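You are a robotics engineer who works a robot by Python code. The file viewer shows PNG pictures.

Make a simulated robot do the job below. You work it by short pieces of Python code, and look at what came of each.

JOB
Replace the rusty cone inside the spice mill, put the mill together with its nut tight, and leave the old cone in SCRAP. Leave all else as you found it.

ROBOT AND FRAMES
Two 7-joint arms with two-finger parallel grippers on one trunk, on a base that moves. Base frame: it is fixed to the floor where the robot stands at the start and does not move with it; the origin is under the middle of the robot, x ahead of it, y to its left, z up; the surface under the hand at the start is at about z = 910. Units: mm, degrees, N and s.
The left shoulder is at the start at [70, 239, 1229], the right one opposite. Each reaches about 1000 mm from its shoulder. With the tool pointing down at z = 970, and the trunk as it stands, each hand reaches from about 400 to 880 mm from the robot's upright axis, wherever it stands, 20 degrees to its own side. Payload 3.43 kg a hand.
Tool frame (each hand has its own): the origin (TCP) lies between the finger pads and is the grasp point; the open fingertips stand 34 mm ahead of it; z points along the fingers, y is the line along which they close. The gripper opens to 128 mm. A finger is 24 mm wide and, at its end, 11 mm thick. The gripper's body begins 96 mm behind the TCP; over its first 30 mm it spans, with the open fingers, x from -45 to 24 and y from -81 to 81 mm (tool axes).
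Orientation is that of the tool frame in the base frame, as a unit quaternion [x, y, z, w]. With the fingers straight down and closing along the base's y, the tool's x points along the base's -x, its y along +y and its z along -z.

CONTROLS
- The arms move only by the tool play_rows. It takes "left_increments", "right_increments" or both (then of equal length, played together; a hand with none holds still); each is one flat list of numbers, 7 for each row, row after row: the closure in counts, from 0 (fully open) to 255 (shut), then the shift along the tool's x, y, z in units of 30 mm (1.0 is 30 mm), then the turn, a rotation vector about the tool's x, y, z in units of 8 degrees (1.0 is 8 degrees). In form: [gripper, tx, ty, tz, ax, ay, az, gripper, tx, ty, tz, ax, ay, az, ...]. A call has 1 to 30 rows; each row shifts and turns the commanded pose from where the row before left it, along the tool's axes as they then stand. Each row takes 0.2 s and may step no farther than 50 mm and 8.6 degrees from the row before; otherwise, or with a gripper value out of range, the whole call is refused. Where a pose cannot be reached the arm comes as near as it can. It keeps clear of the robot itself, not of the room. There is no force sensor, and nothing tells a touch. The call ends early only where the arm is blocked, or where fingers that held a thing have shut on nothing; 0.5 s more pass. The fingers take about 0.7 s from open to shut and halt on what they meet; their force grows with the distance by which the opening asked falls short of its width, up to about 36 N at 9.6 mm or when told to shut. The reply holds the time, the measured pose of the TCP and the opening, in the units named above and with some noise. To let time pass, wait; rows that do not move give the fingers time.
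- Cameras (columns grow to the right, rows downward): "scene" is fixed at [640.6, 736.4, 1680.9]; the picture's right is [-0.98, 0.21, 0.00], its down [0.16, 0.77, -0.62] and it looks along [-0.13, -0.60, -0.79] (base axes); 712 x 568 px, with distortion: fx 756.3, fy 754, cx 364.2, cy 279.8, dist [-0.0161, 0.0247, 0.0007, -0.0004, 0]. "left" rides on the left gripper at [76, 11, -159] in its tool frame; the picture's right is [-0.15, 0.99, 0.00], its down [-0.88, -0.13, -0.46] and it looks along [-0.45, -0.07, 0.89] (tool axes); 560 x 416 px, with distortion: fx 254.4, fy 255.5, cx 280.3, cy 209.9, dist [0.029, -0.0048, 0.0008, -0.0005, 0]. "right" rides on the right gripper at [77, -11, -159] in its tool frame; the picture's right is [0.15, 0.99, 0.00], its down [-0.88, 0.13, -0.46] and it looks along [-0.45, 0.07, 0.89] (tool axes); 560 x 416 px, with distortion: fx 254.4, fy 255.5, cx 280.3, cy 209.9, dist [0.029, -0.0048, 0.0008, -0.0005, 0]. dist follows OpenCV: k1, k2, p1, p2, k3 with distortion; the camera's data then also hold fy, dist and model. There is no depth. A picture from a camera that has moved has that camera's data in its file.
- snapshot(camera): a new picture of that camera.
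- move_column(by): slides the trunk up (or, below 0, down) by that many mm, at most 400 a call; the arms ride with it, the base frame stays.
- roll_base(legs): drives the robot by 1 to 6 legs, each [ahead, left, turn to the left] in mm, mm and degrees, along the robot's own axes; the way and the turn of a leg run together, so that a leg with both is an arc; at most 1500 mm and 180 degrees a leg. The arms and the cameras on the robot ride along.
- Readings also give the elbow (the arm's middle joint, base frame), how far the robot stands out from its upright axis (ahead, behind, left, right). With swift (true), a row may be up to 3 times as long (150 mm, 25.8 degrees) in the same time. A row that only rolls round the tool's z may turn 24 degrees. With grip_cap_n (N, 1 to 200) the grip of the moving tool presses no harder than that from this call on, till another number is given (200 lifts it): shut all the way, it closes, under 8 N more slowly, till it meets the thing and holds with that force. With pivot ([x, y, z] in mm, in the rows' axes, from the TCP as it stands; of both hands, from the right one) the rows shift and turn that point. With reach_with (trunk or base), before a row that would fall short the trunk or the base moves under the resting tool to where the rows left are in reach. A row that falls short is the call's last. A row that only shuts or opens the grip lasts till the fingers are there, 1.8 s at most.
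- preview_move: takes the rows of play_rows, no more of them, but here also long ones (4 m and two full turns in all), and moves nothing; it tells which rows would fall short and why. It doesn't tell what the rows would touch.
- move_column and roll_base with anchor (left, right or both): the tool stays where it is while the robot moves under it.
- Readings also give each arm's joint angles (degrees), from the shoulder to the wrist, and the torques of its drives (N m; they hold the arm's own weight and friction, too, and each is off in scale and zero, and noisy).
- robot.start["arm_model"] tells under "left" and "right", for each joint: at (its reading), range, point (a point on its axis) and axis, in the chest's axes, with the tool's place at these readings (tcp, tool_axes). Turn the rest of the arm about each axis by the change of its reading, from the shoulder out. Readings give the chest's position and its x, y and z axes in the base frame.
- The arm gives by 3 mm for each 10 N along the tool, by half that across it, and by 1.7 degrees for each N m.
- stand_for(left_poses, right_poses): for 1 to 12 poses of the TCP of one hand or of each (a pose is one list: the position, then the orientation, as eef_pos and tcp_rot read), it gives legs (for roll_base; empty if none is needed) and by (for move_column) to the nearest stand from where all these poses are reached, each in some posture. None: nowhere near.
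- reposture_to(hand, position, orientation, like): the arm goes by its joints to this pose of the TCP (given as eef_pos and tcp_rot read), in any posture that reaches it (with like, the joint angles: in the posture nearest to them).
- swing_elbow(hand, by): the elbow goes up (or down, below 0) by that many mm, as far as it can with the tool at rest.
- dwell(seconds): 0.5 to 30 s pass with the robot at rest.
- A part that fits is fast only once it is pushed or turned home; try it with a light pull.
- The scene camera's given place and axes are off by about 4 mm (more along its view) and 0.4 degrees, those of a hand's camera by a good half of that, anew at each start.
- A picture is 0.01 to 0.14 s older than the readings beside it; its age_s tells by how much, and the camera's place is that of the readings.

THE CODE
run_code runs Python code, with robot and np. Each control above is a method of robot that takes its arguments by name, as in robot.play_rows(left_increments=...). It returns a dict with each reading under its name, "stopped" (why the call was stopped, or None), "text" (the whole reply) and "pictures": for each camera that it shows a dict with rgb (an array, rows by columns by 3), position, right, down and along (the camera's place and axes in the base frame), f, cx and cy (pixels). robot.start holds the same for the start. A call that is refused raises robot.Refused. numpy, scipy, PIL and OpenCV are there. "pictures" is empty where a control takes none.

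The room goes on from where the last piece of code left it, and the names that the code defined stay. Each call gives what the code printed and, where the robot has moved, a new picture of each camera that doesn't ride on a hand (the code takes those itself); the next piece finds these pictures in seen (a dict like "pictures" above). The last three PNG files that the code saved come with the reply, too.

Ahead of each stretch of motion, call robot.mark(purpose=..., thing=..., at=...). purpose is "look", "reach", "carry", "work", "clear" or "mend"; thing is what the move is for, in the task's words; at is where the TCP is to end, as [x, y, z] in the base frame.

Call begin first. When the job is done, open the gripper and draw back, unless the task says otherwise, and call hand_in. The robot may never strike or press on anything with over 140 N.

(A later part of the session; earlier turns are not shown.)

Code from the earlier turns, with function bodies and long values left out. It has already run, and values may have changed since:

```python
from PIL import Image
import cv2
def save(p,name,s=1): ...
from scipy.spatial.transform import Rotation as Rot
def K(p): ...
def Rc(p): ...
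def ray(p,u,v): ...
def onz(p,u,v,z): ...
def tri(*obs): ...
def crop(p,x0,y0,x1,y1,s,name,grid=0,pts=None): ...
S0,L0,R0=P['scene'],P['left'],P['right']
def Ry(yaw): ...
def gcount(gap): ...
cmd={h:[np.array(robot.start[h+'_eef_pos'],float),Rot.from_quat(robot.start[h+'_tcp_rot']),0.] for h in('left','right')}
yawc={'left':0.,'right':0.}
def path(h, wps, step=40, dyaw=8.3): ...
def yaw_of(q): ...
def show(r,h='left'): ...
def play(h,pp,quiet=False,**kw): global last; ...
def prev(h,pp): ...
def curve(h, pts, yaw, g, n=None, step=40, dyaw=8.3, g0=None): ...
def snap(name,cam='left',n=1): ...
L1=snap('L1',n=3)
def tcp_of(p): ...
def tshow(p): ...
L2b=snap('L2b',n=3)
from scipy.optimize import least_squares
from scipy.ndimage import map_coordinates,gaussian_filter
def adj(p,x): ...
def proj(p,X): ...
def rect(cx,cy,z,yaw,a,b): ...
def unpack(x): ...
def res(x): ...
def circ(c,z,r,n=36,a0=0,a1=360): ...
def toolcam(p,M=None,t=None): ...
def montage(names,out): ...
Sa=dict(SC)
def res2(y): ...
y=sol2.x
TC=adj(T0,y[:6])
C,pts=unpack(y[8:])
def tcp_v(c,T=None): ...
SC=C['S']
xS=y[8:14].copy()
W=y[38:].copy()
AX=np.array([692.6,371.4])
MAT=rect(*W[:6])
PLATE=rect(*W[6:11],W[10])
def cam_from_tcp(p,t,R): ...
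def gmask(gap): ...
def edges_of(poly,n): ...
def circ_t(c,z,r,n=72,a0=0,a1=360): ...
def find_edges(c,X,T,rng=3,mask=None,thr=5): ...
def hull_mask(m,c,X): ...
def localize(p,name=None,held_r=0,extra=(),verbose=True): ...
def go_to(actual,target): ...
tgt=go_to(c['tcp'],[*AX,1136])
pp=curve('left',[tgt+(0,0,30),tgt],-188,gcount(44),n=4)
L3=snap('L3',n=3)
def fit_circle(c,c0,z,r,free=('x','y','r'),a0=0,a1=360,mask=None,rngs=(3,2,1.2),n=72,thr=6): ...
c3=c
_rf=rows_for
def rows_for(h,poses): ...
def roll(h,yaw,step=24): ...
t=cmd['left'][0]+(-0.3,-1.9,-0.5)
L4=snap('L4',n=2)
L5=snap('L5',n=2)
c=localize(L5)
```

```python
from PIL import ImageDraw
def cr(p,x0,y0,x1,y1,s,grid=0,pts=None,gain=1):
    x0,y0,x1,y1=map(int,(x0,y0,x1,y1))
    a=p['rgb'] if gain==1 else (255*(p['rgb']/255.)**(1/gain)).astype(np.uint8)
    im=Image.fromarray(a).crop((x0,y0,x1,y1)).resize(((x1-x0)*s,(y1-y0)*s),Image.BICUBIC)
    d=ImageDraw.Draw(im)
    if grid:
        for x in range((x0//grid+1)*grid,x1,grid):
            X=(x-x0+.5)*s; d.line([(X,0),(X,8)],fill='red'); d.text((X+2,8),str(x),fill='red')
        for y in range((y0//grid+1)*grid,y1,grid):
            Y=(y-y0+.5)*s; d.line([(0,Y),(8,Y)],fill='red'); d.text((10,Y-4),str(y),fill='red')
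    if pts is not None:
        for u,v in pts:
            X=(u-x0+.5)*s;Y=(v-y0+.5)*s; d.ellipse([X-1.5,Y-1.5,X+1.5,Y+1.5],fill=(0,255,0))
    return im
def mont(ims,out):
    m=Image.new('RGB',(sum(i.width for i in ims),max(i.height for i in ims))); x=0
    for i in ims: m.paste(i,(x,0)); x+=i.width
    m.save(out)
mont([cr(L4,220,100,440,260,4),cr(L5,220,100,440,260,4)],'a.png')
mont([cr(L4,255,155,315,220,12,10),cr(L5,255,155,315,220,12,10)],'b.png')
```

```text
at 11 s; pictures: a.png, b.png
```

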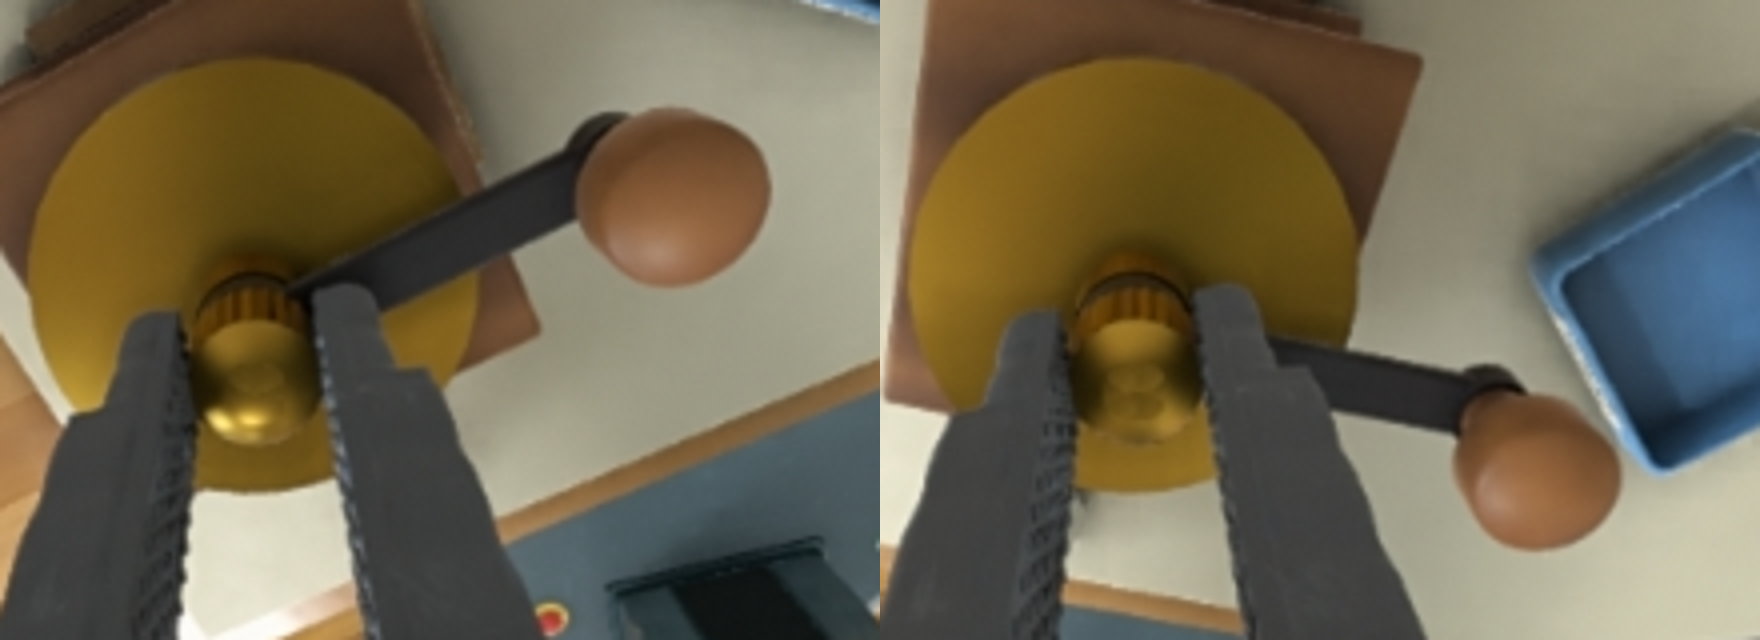

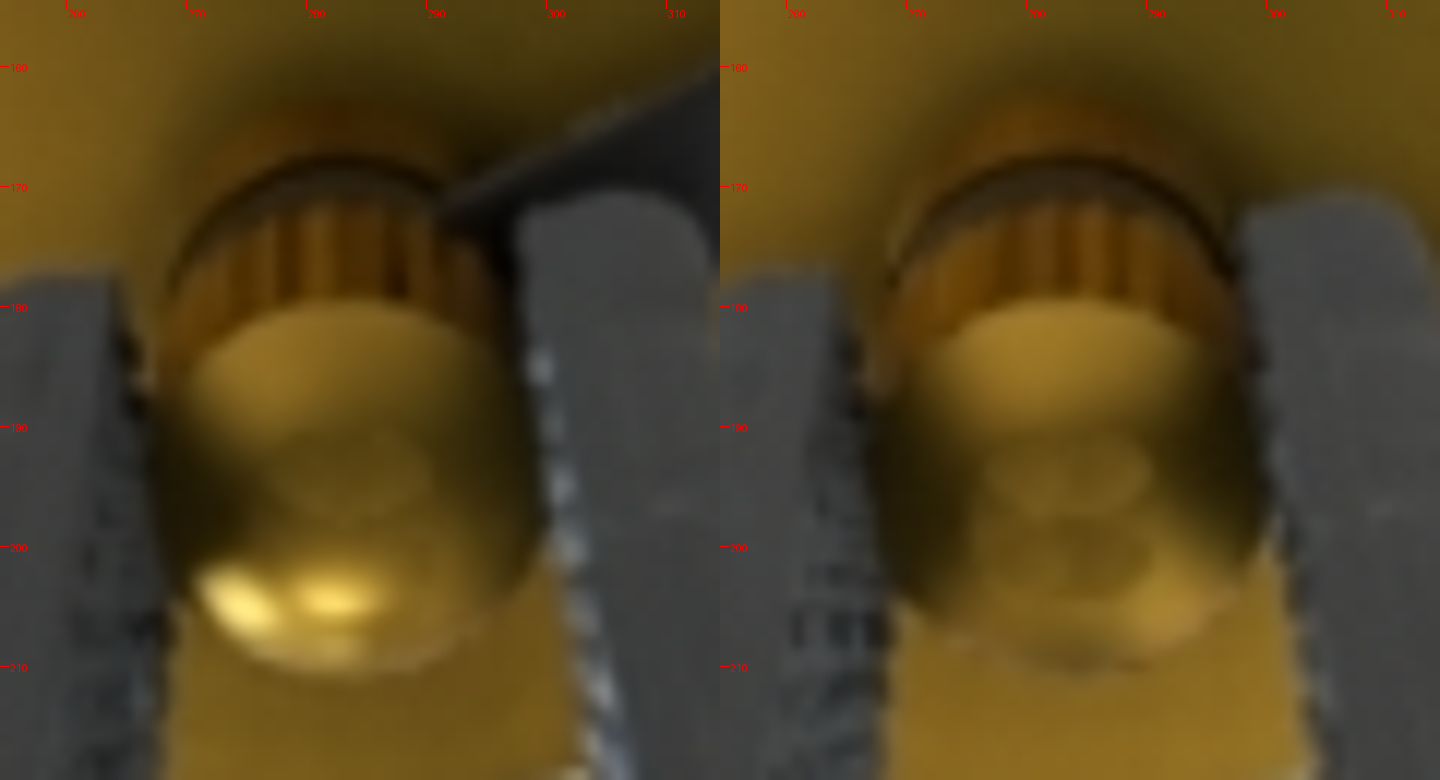

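```python
def screw(h,yaw,dz=0,dxy=(0,0),step=24,parts=1):
    out=[]; p=cmd[h][0].copy(); y=yawc[h]; g=cmd[h][2]; y0=y
    for k in range(parts):
        ye=y0+(yaw-y0)*(k+1)/parts
        p=p+np.array([*dxy,dz])/parts; y=y+np.sign(ye-y)*8; out.append((p.copy(),y,g))
        n=int(np.ceil(abs(ye-y)/step-1e-9)); out+=[(p.copy(),y+(ye-y)*i/n,g) for i in range(1,n+1)]; y=ye
    return out
r=play('left',screw('left',-8,dz=.8,dxy=(0,.6),step=22))
L6=snap('L6',n=2); c=localize(L6)
r=play('left',screw('left',136,dz=1.0,step=23))
L7=snap('L7',n=2); c=localize(L7); S7=snap('S7','scene',2)
mont([cr(L6,180,90,400,260,4),cr(L7,180,90,400,260,4)],'a.png')
mont([cr(p,255,155,315,220,9,10) for p in (L5,L6,L7)],'b.png')
```

```text
t 13.2 stop None pos [691.9, 372.0, 1139.3] err [-4.1 -1.7  2. ] yaw -8.3 tilt [0. 0.] gap 25.4
  j [-49.7, 146.6, 35.5, 75.5, 130.3, -74.4, 12.0] tq [26.74, 8.81, 10.56, -7.7, 0.24, 0.86, -0.03] elb [367.7, 460.6, 1449.2] chest [3.9, 1.9, 1229.1]
vision tcp [ 692.97  371.35 1136.92] minus reading [ 1.07 -0.65 -2.38  0.02 -0.   -0.01] yaw -8.27 tilt [0.   0.02] n [38, 108] med 0.1
t 15.2 stop None pos [694.2, 371.4, 1137.7] err [-1.8 -2.3 -0.6] yaw 135.8 tilt [-0.09 -0.21] gap 25.4
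  j [-49.9, 146.2, 36.4, 75.4, 129.8, -74.9, 156.2] tq [28.22, 6.84, 10.85, -7.18, -0.32, -0.3, 0.0] elb [367.4, 463.6, 1445.0] chest [6.8, 2.3, 1229.0]
vision tcp [ 692.85  372.11 1136.73] minus reading [-1.35  0.71 -0.97  0.04  0.02  0.01] yaw 135.85 tilt [-0.1  -0.18] n [42, 51] med 0.18
at 15 s; pictures: scene, a.png, b.png
```

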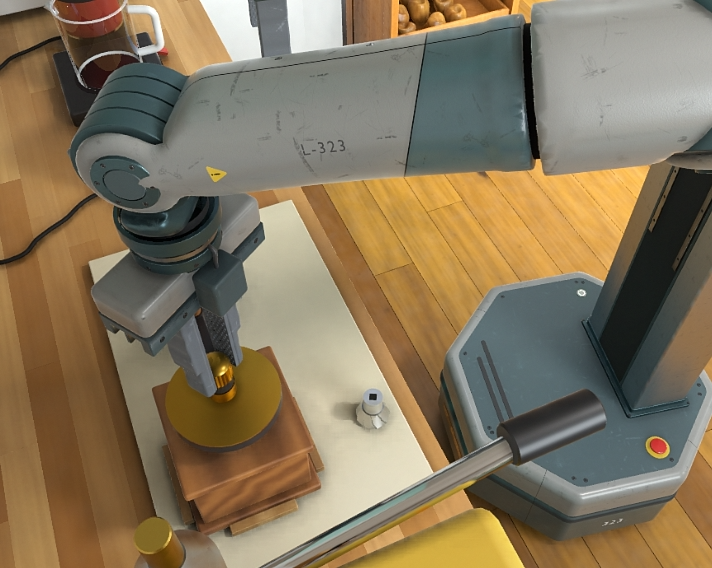

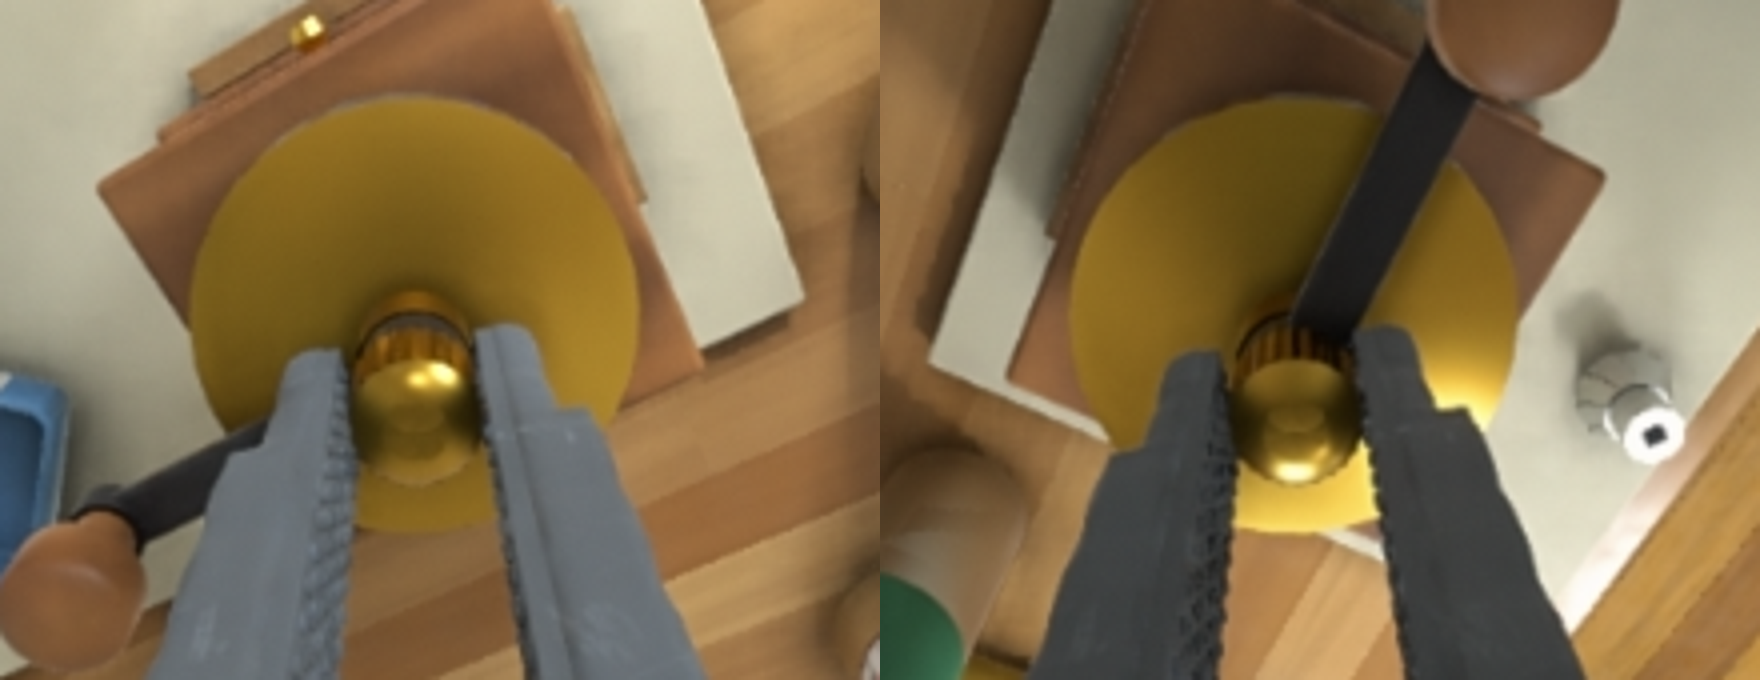

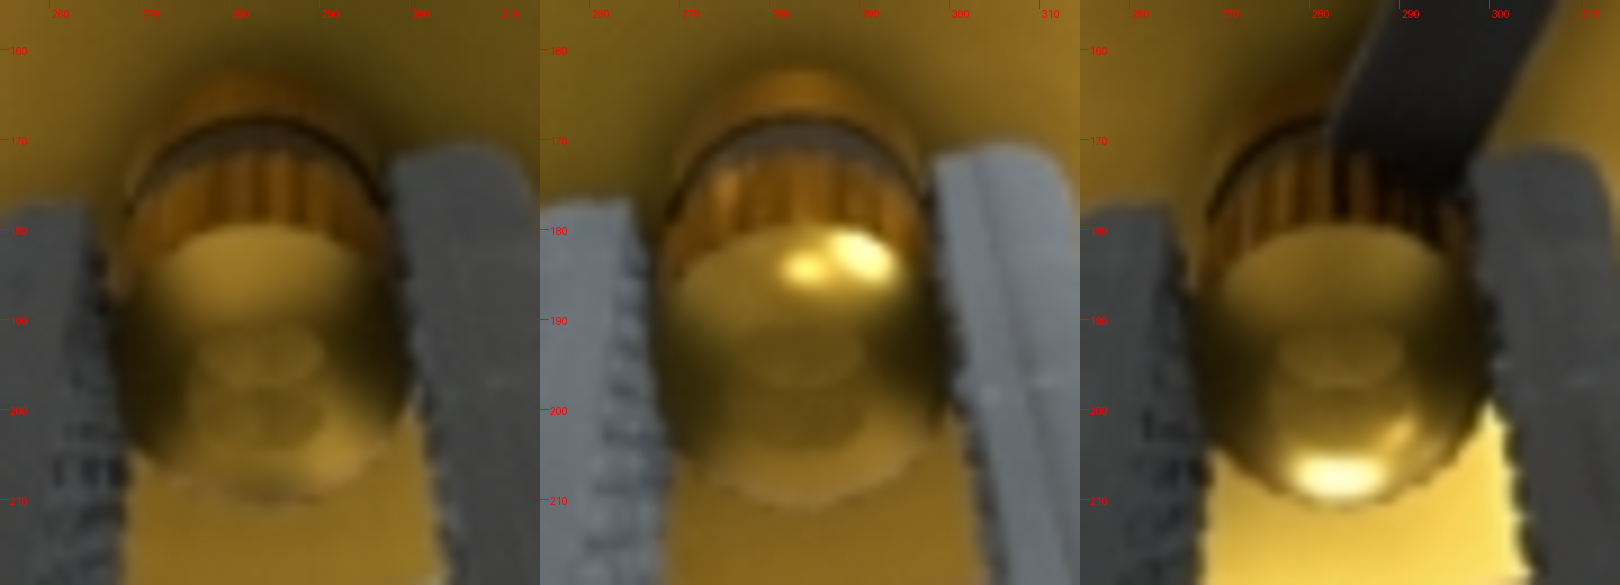

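```python
S7=snap('S7','scene',4); R7=snap('R7','right',3)
mont([cr(Sa,190,340,250,410,13,5),cr(S7,190,340,250,410,13,5)],'a.png')
mont([cr(R0,425,210,495,270,12,5),cr(R7,425,210,495,270,12,5)],'b.png')
for p in (L3,L4,L5,L6,L7):
    T=dict(TC); T['rgb']=p['rgb']
    print(fit_circle(T,(0,0),71,53.3,free=('x','y','z'),mask=gmask(p['read'][2]),n=144)[0], fit_circle(T,(0,0),20,12.7,free=('x','y'),a0=130,a1=230,n=20)[0])
```

```text
{'x': -0.75, 'y': 1.4, 'z': 72.48, 'r': 53.3, 'n': 85, 'med': 0.12} {'x': -0.3, 'y': 2.32, 'z': 20.0, 'r': 12.7, 'n': 19, 'med': 0.16}
{'x': -0.99, 'y': -0.19, 'z': 72.56, 'r': 53.3, 'n': 81, 'med': 0.1} {'x': -0.72, 'y': 0.52, 'z': 20.0, 'r': 12.7, 'n': 19, 'med': 0.2}
{'x': -0.95, 'y': 0.04, 'z': 72.6, 'r': 53.3, 'n': 82, 'med': 0.09} {'x': -0.31, 'y': 0.8, 'z': 20.0, 'r': 12.7, 'n': 18, 'med': 0.27}
{'x': -0.75, 'y': 0.11, 'z': 72.87, 'r': 53.3, 'n': 86, 'med': 0.2} {'x': -0.63, 'y': 0.1, 'z': 20.0, 'r': 12.7, 'n': 19, 'med': 0.19}
{'x': -1.06, 'y': -0.05, 'z': 73.31, 'r': 53.3, 'n': 73, 'med': 0.14} {'x': 0.09, 'y': 1.35, 'z': 20.0, 'r': 12.7, 'n': 18, 'med': 0.26}
at 15 s; pictures: a.png, b.png
```

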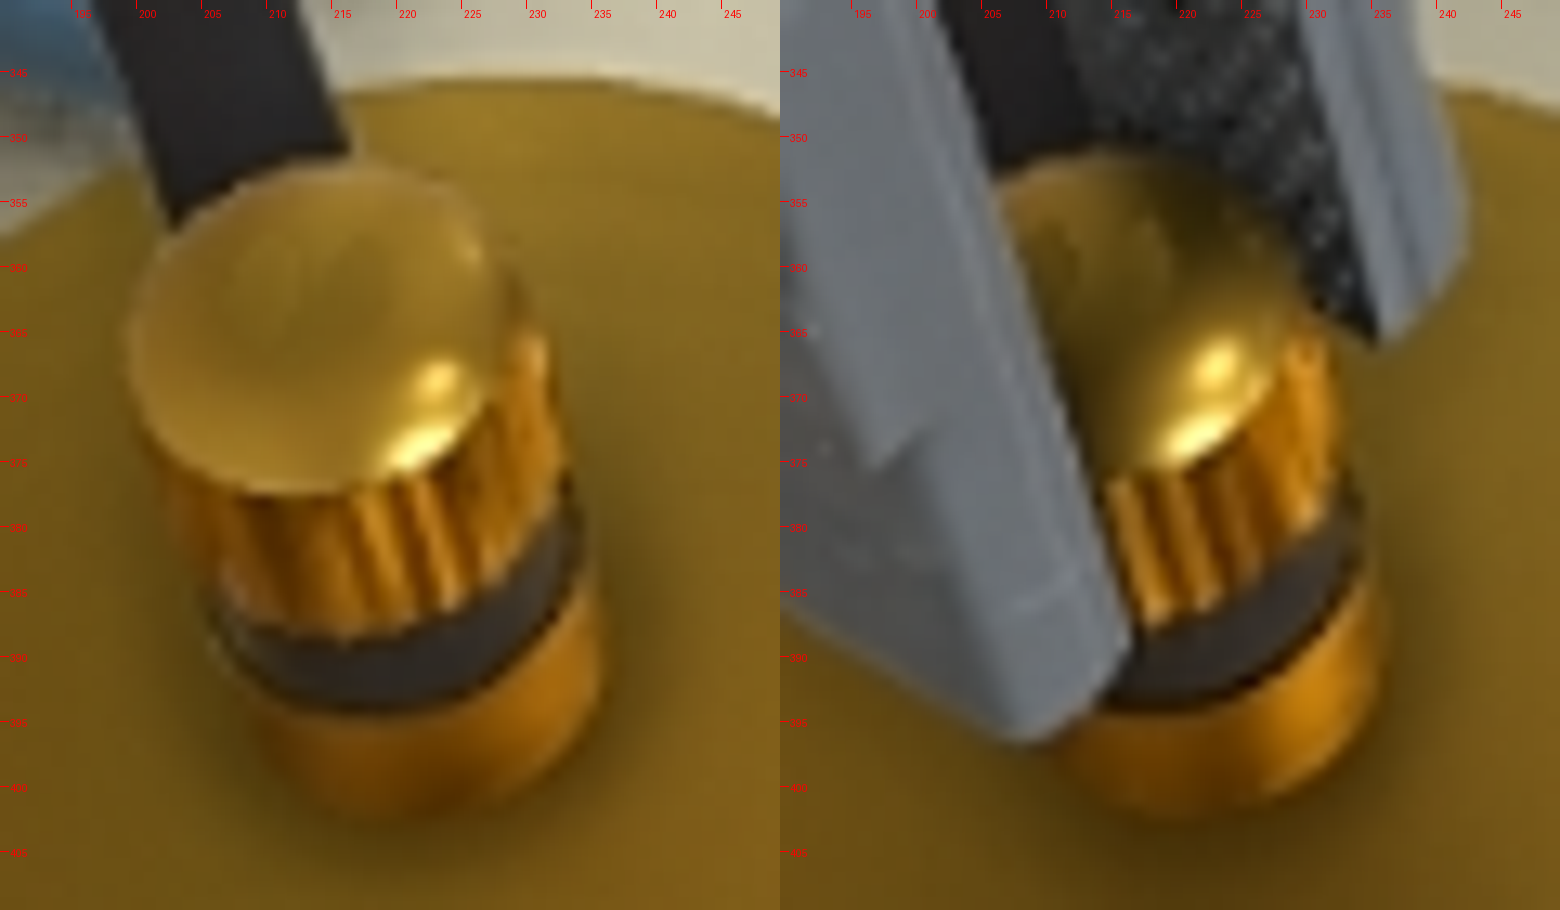

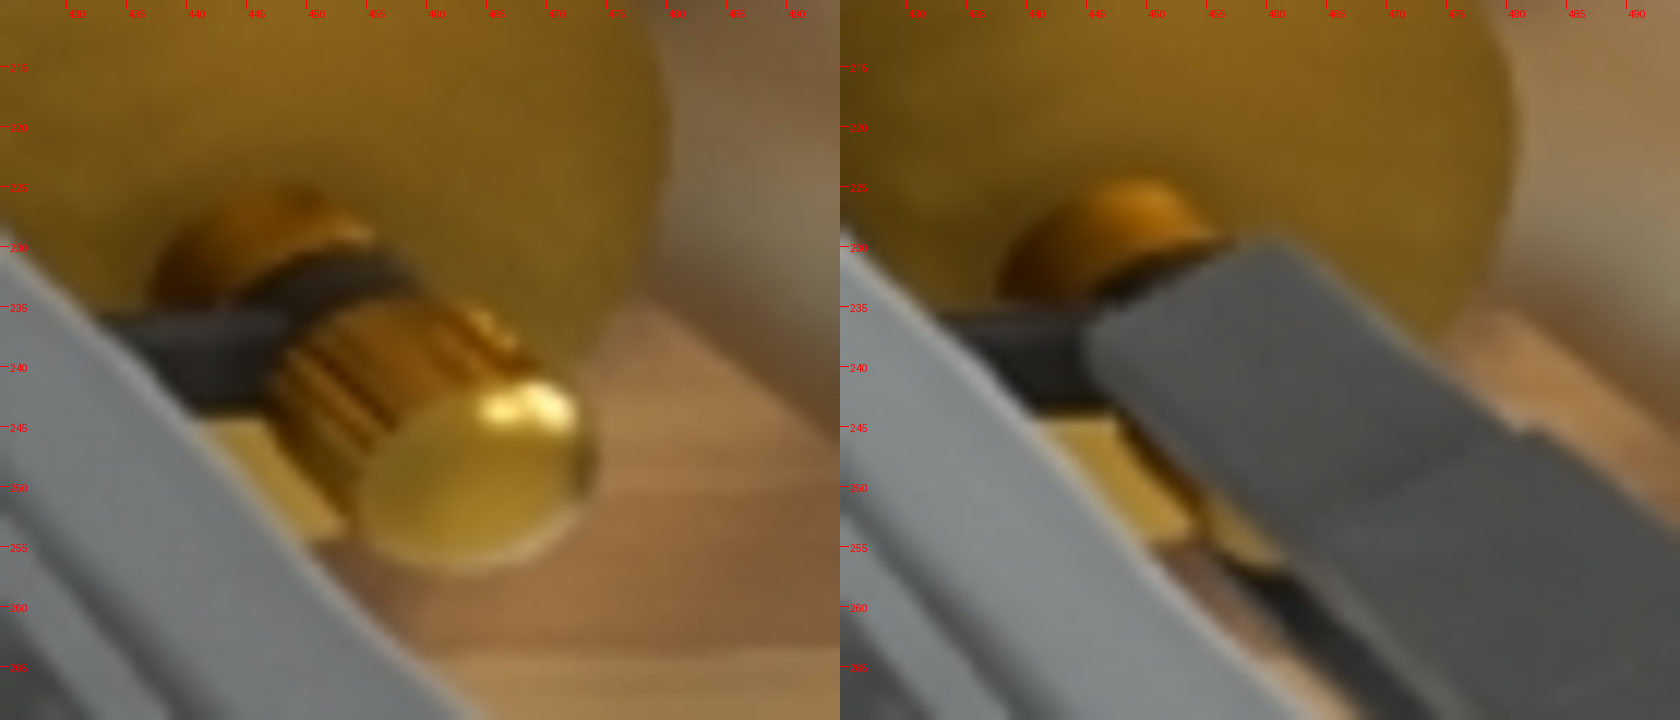

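```python
def lidfit(p,z=73):
    T=dict(TC); T['rgb']=p['rgb']; v=fit_circle(T,(-1,0),z,53.3,free=('x','y','z'),mask=gmask(p['read'][2]),n=144,rngs=(4,2,1.2))[0]; print('lid in tool',v); return v
def step(d,g=None,n=1,dy=0,h='left',**kw):
    p=cmd[h][0].copy(); y=yawc[h]; g=cmd[h][2] if g is None else g
    return play(h,[(p+np.array(d,float)*i/n,y+dy*i/n,g) for i in range(1,n+1)],**kw)
r=step((0,0,3))
L8=snap('L8',n=2); c=localize(L8); lidfit(L8,74); S8=snap('S8','scene',3)
mont([cr(S7,190,340,250,410,13,5),cr(S8,190,340,250,410,13,5)],'a.png')
```

```text
t 15.7 stop None pos [694.7, 373.6, 1138.8] err [-1.3 -0.1 -2.5] yaw 136.0 tilt [-0.13 -0.32] gap 25.4
  j [-50.0, 146.2, 36.5, 75.0, 130.1, -75.3, 155.9] tq [31.72, 8.57, 12.31, -8.92, -0.04, -0.08, 0.1] elb [367.4, 463.6, 1445.0] chest [5.7, 2.4, 1228.7]
vision tcp [ 693.    372.74 1137.57] minus reading [-1.7  -0.86 -1.23 -0.01  0.1  -0.  ] yaw 135.95 tilt [-0.23 -0.33] n [45, 54] med 0.11
lid in tool {'x': -1.07, 'y': -0.01, 'z': 73.18, 'r': 53.3, 'n': 75, 'med': 0.11}
at 16 s; pictures: scene, a.png
```

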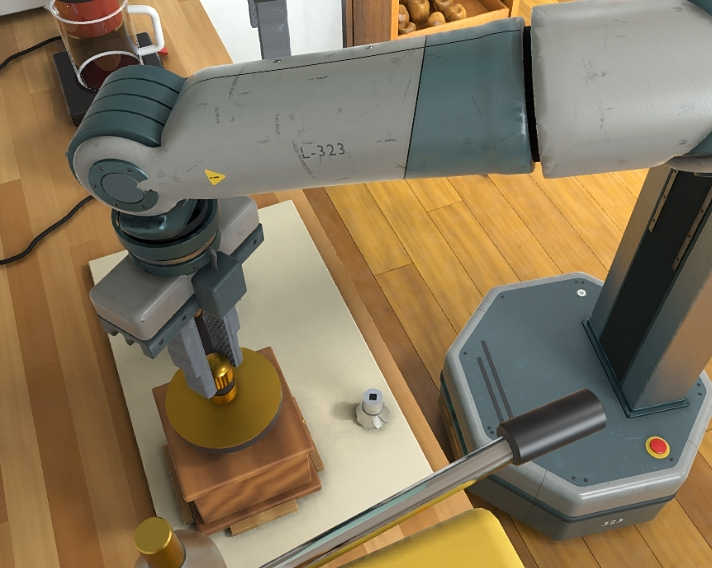

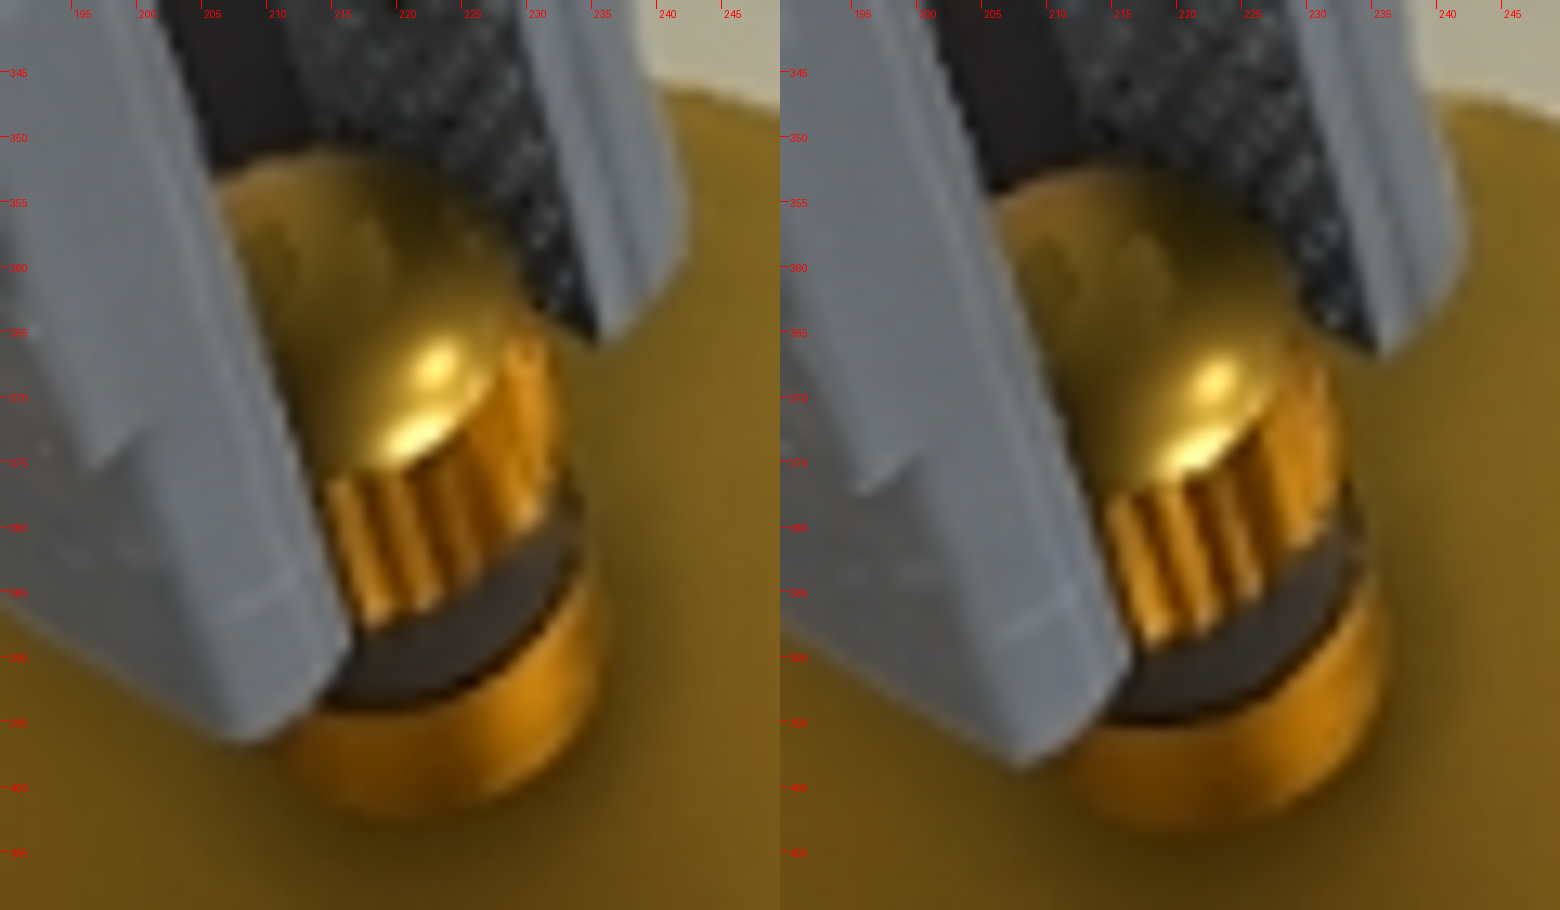

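```python
t=cmd['left'][0]+(-0.3,-0.8,-3.8); g=gcount(38)
pp=[(t,136,255),(t,136,g)]+[(t,136-321*i/14,g) for i in range(1,15)]
r=play('left',pp)
L9=snap('L9',n=2); c=localize(L9); lidfit(L9,74); S9=snap('S9','scene',2)
mont([cr(L9,220,100,350,230,7,10),cr(S9,140,330,330,540,4,10)],'a.png')
```

```text
t 20.3 stop None pos [693.8, 371.9, 1139.1] err [-1.9 -1.   1.6] yaw 175.1 tilt [-0.23 -0.1 ] gap 38.5
  j [-64.1, 137.6, 67.3, 75.1, 109.3, -90.5, -155.8] tq [23.69, 4.99, 11.84, -3.44, -0.04, 0.02, -0.1] elb [378.5, 504.5, 1365.9] chest [5.1, 1.9, 1229.4]
vision tcp [ 691.82  370.55 1137.61] minus reading [-1.98 -1.35 -1.49 -0.02 -0.06  0.12] yaw 175.19 tilt [-0.17 -0.12] n [39, 97] med 0.17
lid in tool {'x': -0.06, 'y': -0.8, 'z': 73.84, 'r': 53.3, 'n': 84, 'med': 0.11}
at 20 s; pictures: scene, a.png
```

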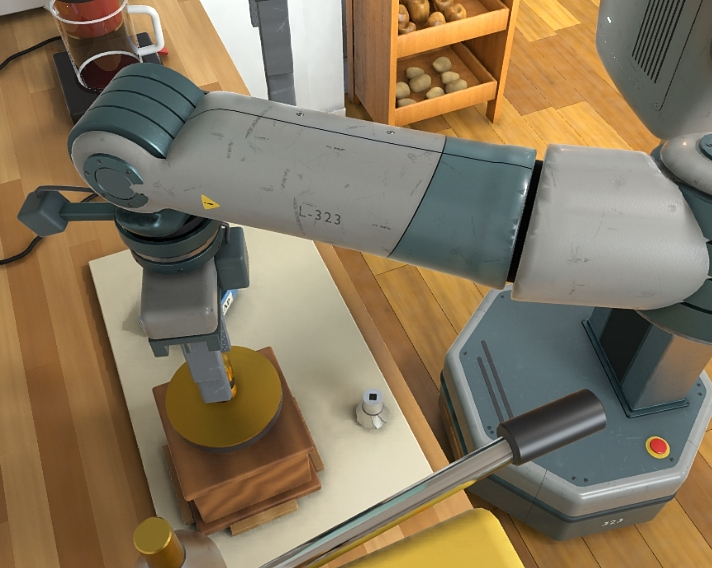

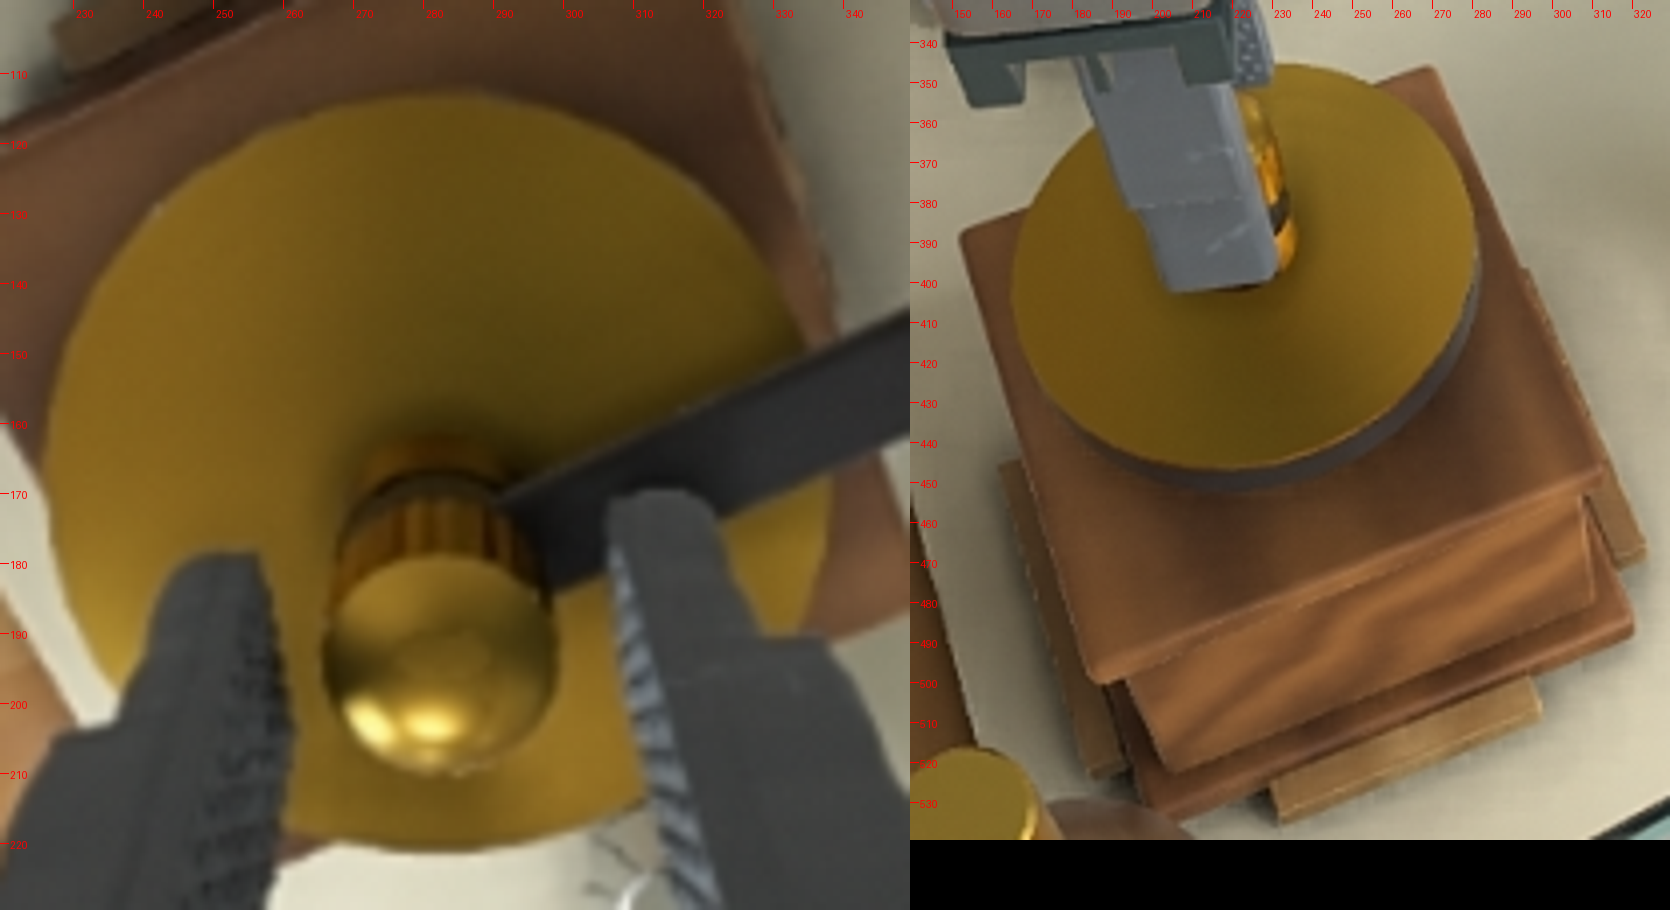

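```python
t=cmd['left'][0]+(0.2,0.5,0)
r=play('left',[(t,-190,gcount(36)),(t,-190,255)])
L10=snap('L10',n=2); lidfit(L10,74)
r=play('left',screw('left',138,dz=3.0,parts=2,step=23))
L11=snap('L11',n=2); c=localize(L11); lidfit(L11,75); S11=snap('S11','scene',3)
mont([cr(S7,190,340,250,410,13,5),cr(S11,190,340,250,410,13,5)],'a.png')
```

```text
t 21.1 stop None pos [694.2, 371.9, 1138.8] err [-1.7 -1.5  1.3] yaw 170.4 tilt [-0.35 -0.09] gap 25.6
  j [-62.6, 138.3, 63.9, 74.8, 111.3, -88.8, -161.6] tq [24.7, 6.43, 11.16, -4.23, -0.31, 0.54, -0.1] elb [378.4, 502.0, 1373.4] chest [6.1, 1.6, 1228.7]
lid in tool {'x': 0.07, 'y': -0.15, 'z': 73.18, 'r': 53.3, 'n': 79, 'med': 0.1}
t 24.9 stop None pos [694.4, 373.5, 1139.0] err [-1.5  0.1 -1.5] yaw 137.8 tilt [-0.07  0.15] gap 25.6
  j [-49.8, 146.4, 36.2, 75.3, 129.9, -75.0, 158.2] tq [28.41, 7.0, 11.3, -7.64, 0.03, -0.33, 0.04] elb [370.2, 462.4, 1444.2] chest [7.0, 2.2, 1227.5]
vision tcp [ 692.26  372.27 1137.42] minus reading [-2.14 -1.23 -1.58 -0.03 -0.01  0.05] yaw 137.85 tilt [-0.06  0.12] n [44, 54] med 0.11
lid in tool {'x': -0.09, 'y': -0.12, 'z': 73.54, 'r': 53.3, 'n': 74, 'med': 0.11}
at 25 s; pictures: scene, a.png
```

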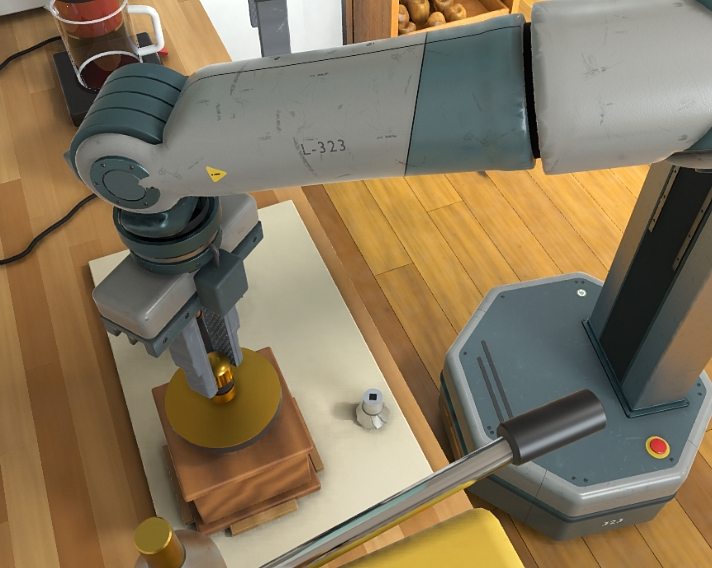

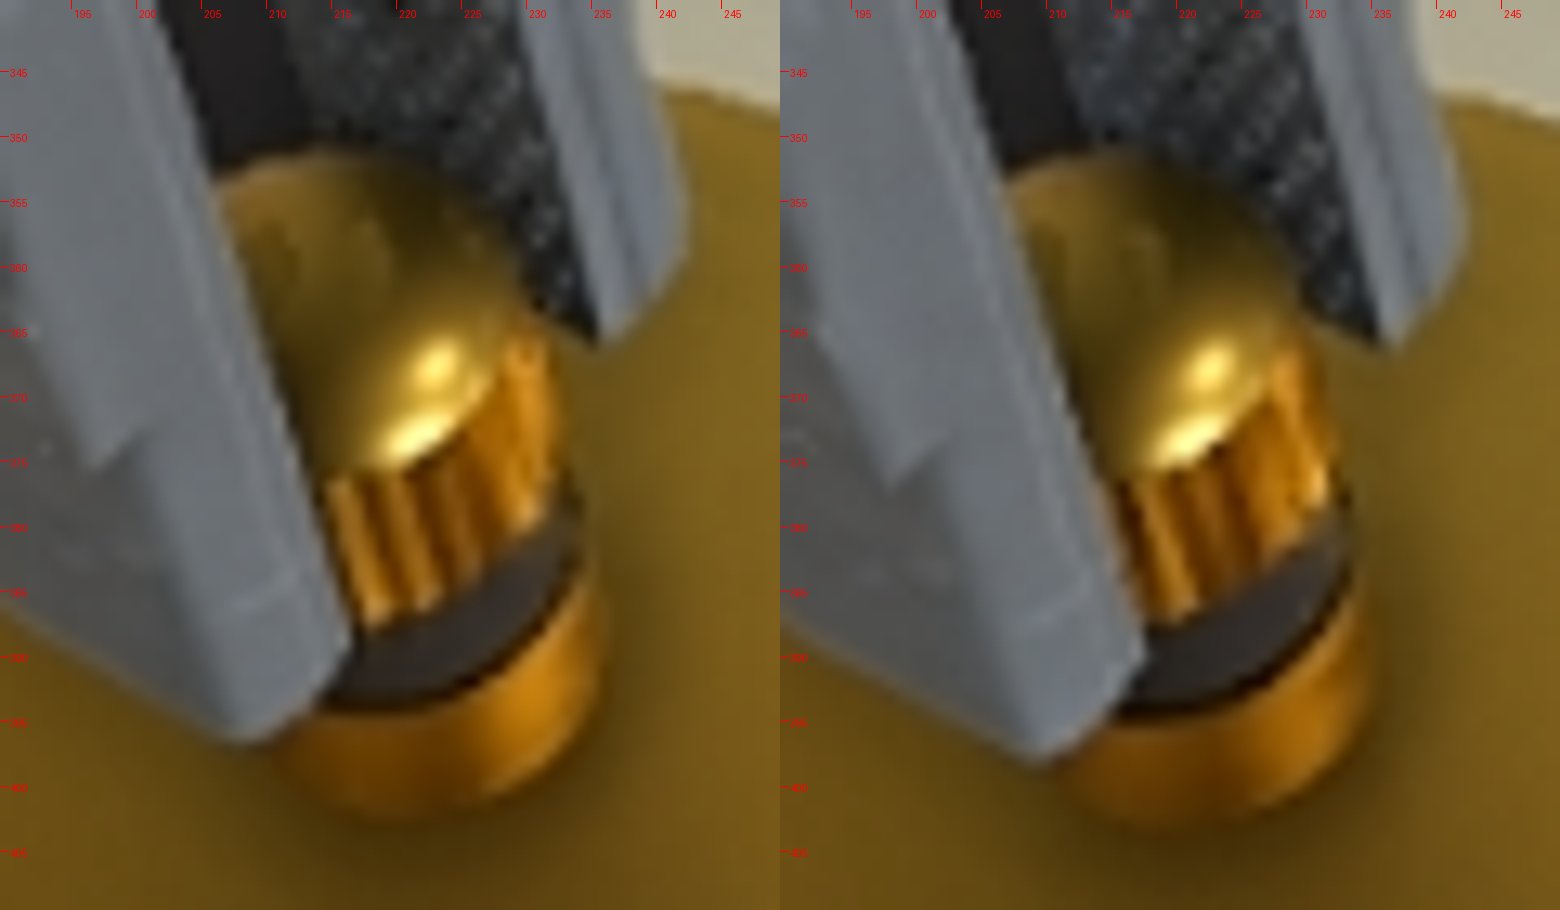

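```python
def shift(a,b,pts,init=(0,0)):
    A=gaussian_filter(a['rgb'].astype(float),(.6,.6,0));B=gaussian_filter(b['rgb'].astype(float),(.6,.6,0))
    def s(I,d): return np.concatenate([map_coordinates(I[...,k],[pts[:,1]+d[1],pts[:,0]+d[0]],order=3) for k in range(3)])
    va=s(A,(0,0)); o=least_squares(lambda x:s(B,x)*x[2]+x[3]-va,[*init,1,0]); return o.x[:2].round(2),np.std(o.fun).round(1)
def box(x0,y0,x1,y1): return np.array([(x,y) for x in range(x0,x1) for y in range(y0,y1)],float)
for nm,p in (('S7',S7),('S8',S8),('S11',S11)):
    print(nm,'nut',shift(Sa,p,box(219,365,227,374)),'hub',shift(Sa,p,np.r_[box(219,390,230,398),box(229,385,235,394)]),fit_circle(adj(p,xS),AX,1064,53.3,free=('x','y'),a0=-20,a1=200)[0])
print(fit_circle(SC,AX,1064,53.3,free=('x','y'),a0=-20,a1=200)[0])
mont([cr(p,255,155,315,220,7,10,gain=1.6) for p in (L4,L7,L10,L11)],'b.png')
```

```text
S7 nut (array([ 0.27, -1.05]), np.float64(12.8)) hub (array([-0.76,  0.28]), np.float64(6.5)) {'x': 692.81, 'y': 370.98, 'z': 1064.0, 'r': 53.3, 'n': 72, 'med': 0.2}
S8 nut (array([0.01, 0.1 ]), np.float64(11.6)) hub (array([-0.54,  1.25]), np.float64(4.8)) {'x': 692.88, 'y': 372.26, 'z': 1064.0, 'r': 53.3, 'n': 72, 'med': 0.22}
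S11 nut (array([-0.23, -0.93]), np.float64(12.8)) hub (array([-1.3 ,  1.05]), np.float64(7.2)) {'x': 693.37, 'y': 371.69, 'z': 1064.0, 'r': 53.3, 'n': 71, 'med': 0.2}
{'x': 692.87, 'y': 371.06, 'z': 1064.0, 'r': 53.3, 'n': 71, 'med': 0.19}
at 25 s; pictures: b.png
```

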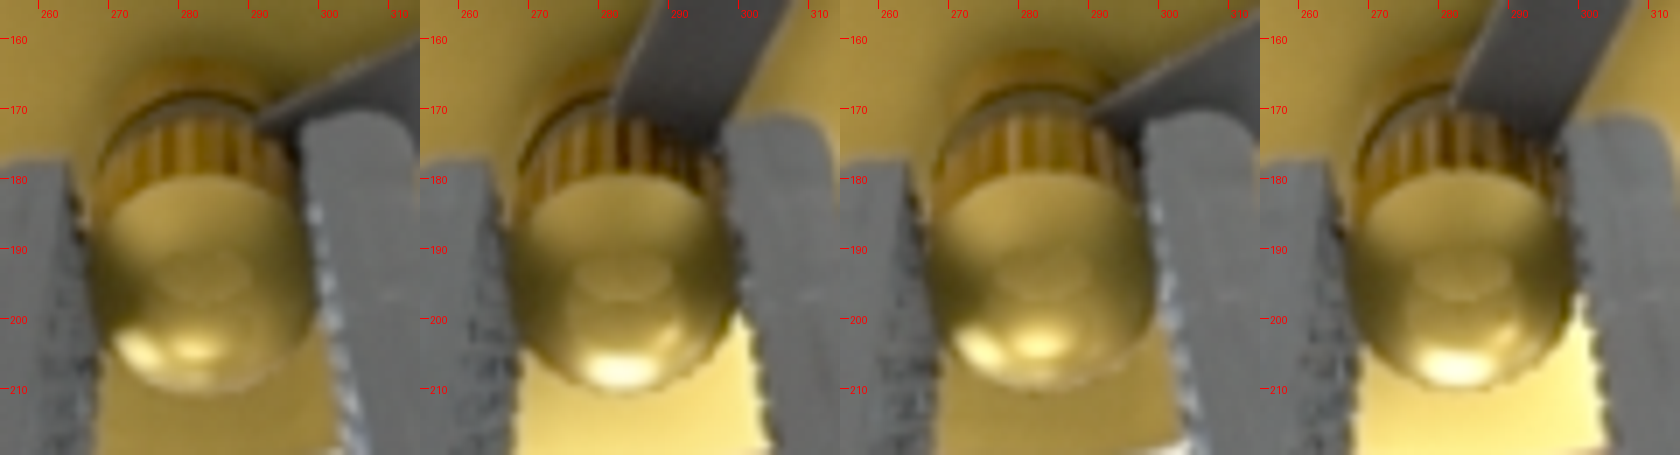

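```python
t=cmd['left'][0]+(0,0,-2.0); g=gcount(38)
pp=[(t,138,g)]+[(t,138-328*i/14,g) for i in range(0,15)]+[(t,-190,255)]
r=play('left',pp)
L12=snap('L12',n=2); lidfit(L12,75)
r=play('left',screw('left',138,dz=3.0,dxy=(-.3,-.4),parts=2,step=23))
L13=snap('L13',n=2); c=localize(L13); lidfit(L13,76); S13=snap('S13','scene',3)
mont([cr(S11,190,340,250,410,13,5),cr(S13,190,340,250,410,13,5)],'a.png')
p=S13;print('nut',shift(Sa,p,box(219,365,227,374),(0,-2)),fit_circle(adj(p,xS),AX,1064,53.3,free=('x','y'),a0=-20,a1=200)[0])
```

```text
t 28.9 stop None pos [694.8, 372.7, 1140.5] err [-1.1 -0.7  2. ] yaw 170.0 tilt [-0.34  0.03] gap 25.6
  j [-65.7, 137.3, 70.5, 74.7, 107.5, -92.3, -160.7] tq [24.37, 5.29, 10.79, -3.26, -0.03, 0.02, 0.01] elb [376.6, 507.9, 1357.9] chest [5.6, 3.7, 1229.4]
lid in tool {'x': 0.08, 'y': -0.0, 'z': 75.5, 'r': 53.3, 'n': 82, 'med': 0.1}
t 32.8 stop None pos [692.9, 370.7, 1141.5] err [-2.7 -2.3 -0. ] yaw 137.9 tilt [-0.04 -0.11] gap 25.6
  j [-49.7, 146.6, 35.9, 74.9, 130.3, -75.3, 157.9] tq [26.61, 8.41, 11.28, -7.01, 0.24, 0.43, -0.05] elb [366.8, 458.3, 1449.2] chest [5.3, 2.8, 1227.5]
vision tcp [ 691.73  372.32 1139.76] minus reading [-1.17  1.62 -1.74  0.08  0.04  0.01] yaw 137.92 tilt [-0.09 -0.03] n [45, 57] med 0.11
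lid in tool {'x': -0.1, 'y': -0.21, 'z': 75.94, 'r': 53.3, 'n': 79, 'med': 0.1}
nut (array([ 0.13, -1.85]), np.float64(13.6)) {'x': 692.97, 'y': 371.39, 'z': 1064.0, 'r': 53.3, 'n': 71, 'med': 0.21}
at 33 s; pictures: scene, a.png
```

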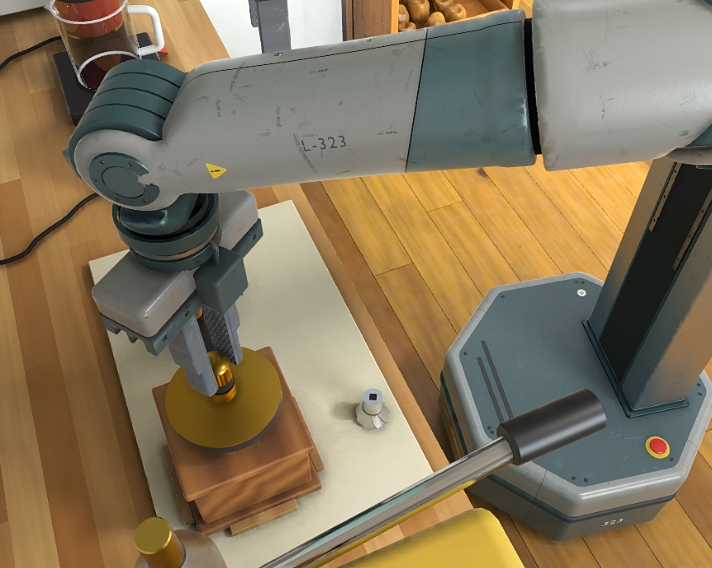

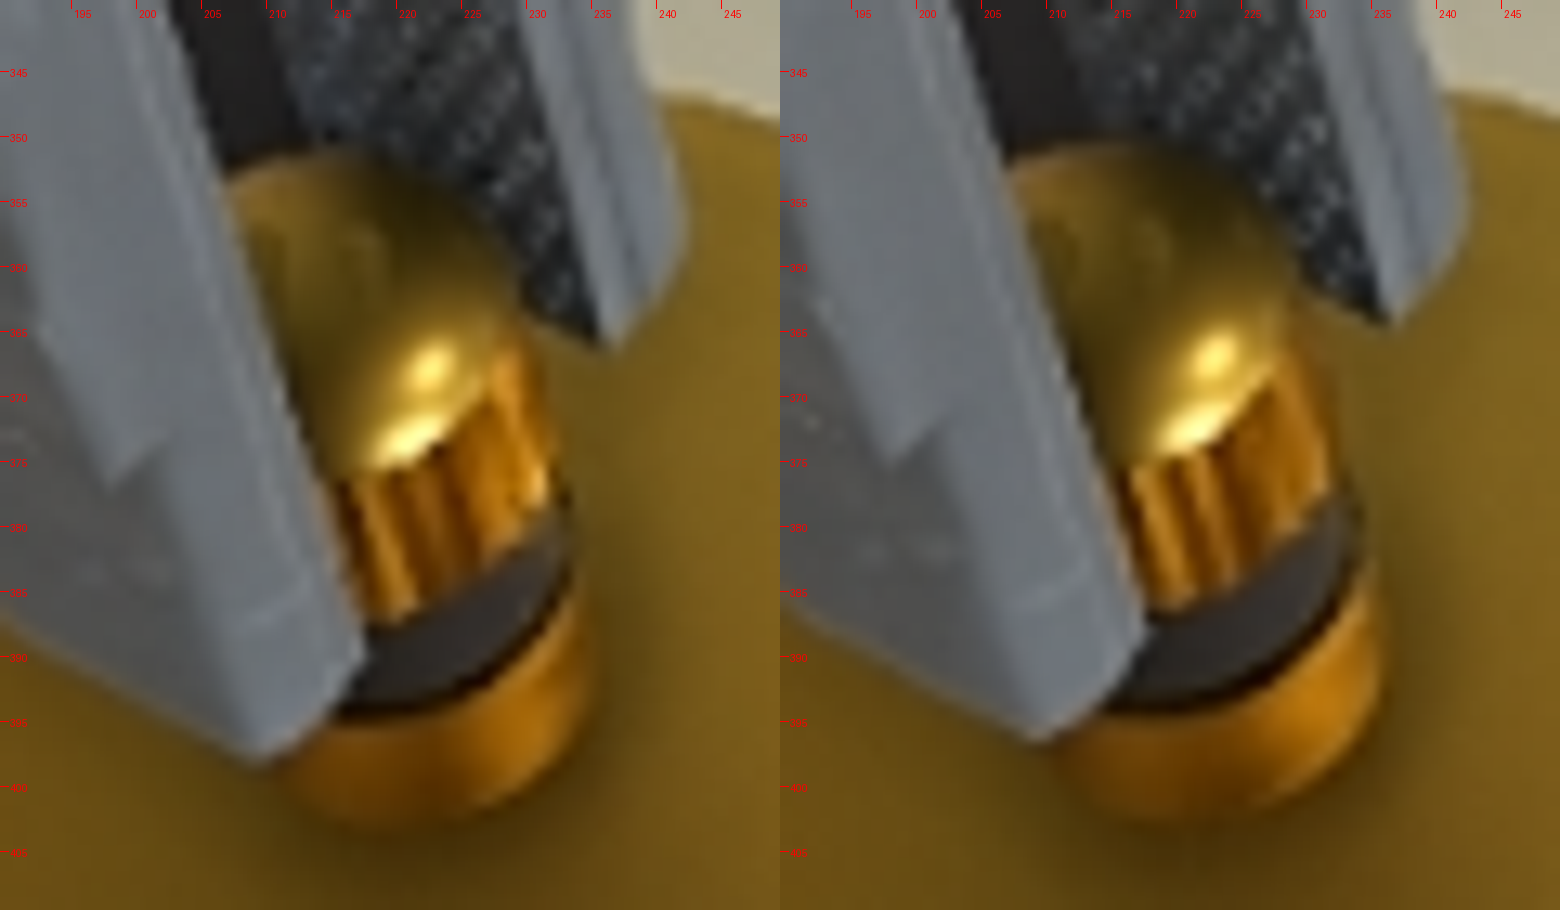

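```python
r=step((0,0,2.5))
L14=snap('L14',n=2); c=localize(L14); lidfit(L14,77); S14=snap('S14','scene',3)
p=S14;print('nut',shift(Sa,p,box(219,365,227,374),(0,-2)),fit_circle(adj(p,xS),AX,1064,53.3,free=('x','y'),a0=-20,a1=200)[0])
```

```text
t 33.1 stop None pos [693.0, 370.7, 1141.5] err [-2.6 -2.3 -2.5] yaw 137.9 tilt [-0.11  0.04] gap 25.6
  j [-49.6, 146.7, 35.9, 74.9, 130.4, -75.3, 157.9] tq [28.22, 8.11, 10.88, -6.94, 0.17, 0.29, 0.03] elb [366.8, 458.3, 1449.2] chest [5.5, 2.9, 1227.5]
vision tcp [ 691.82  372.05 1139.8 ] minus reading [-1.18  1.35 -1.7   0.04  0.04  0.01] yaw 137.96 tilt [-0.14  0.08] n [46, 56] med 0.17
lid in tool {'x': -0.07, 'y': -0.17, 'z': 75.99, 'r': 53.3, 'n': 79, 'med': 0.1}
nut (array([ 0.14, -1.85]), np.float64(13.6)) {'x': 692.97, 'y': 371.38, 'z': 1064.0, 'r': 53.3, 'n': 71, 'med': 0.21}
at 33 s; pictures: scene
```

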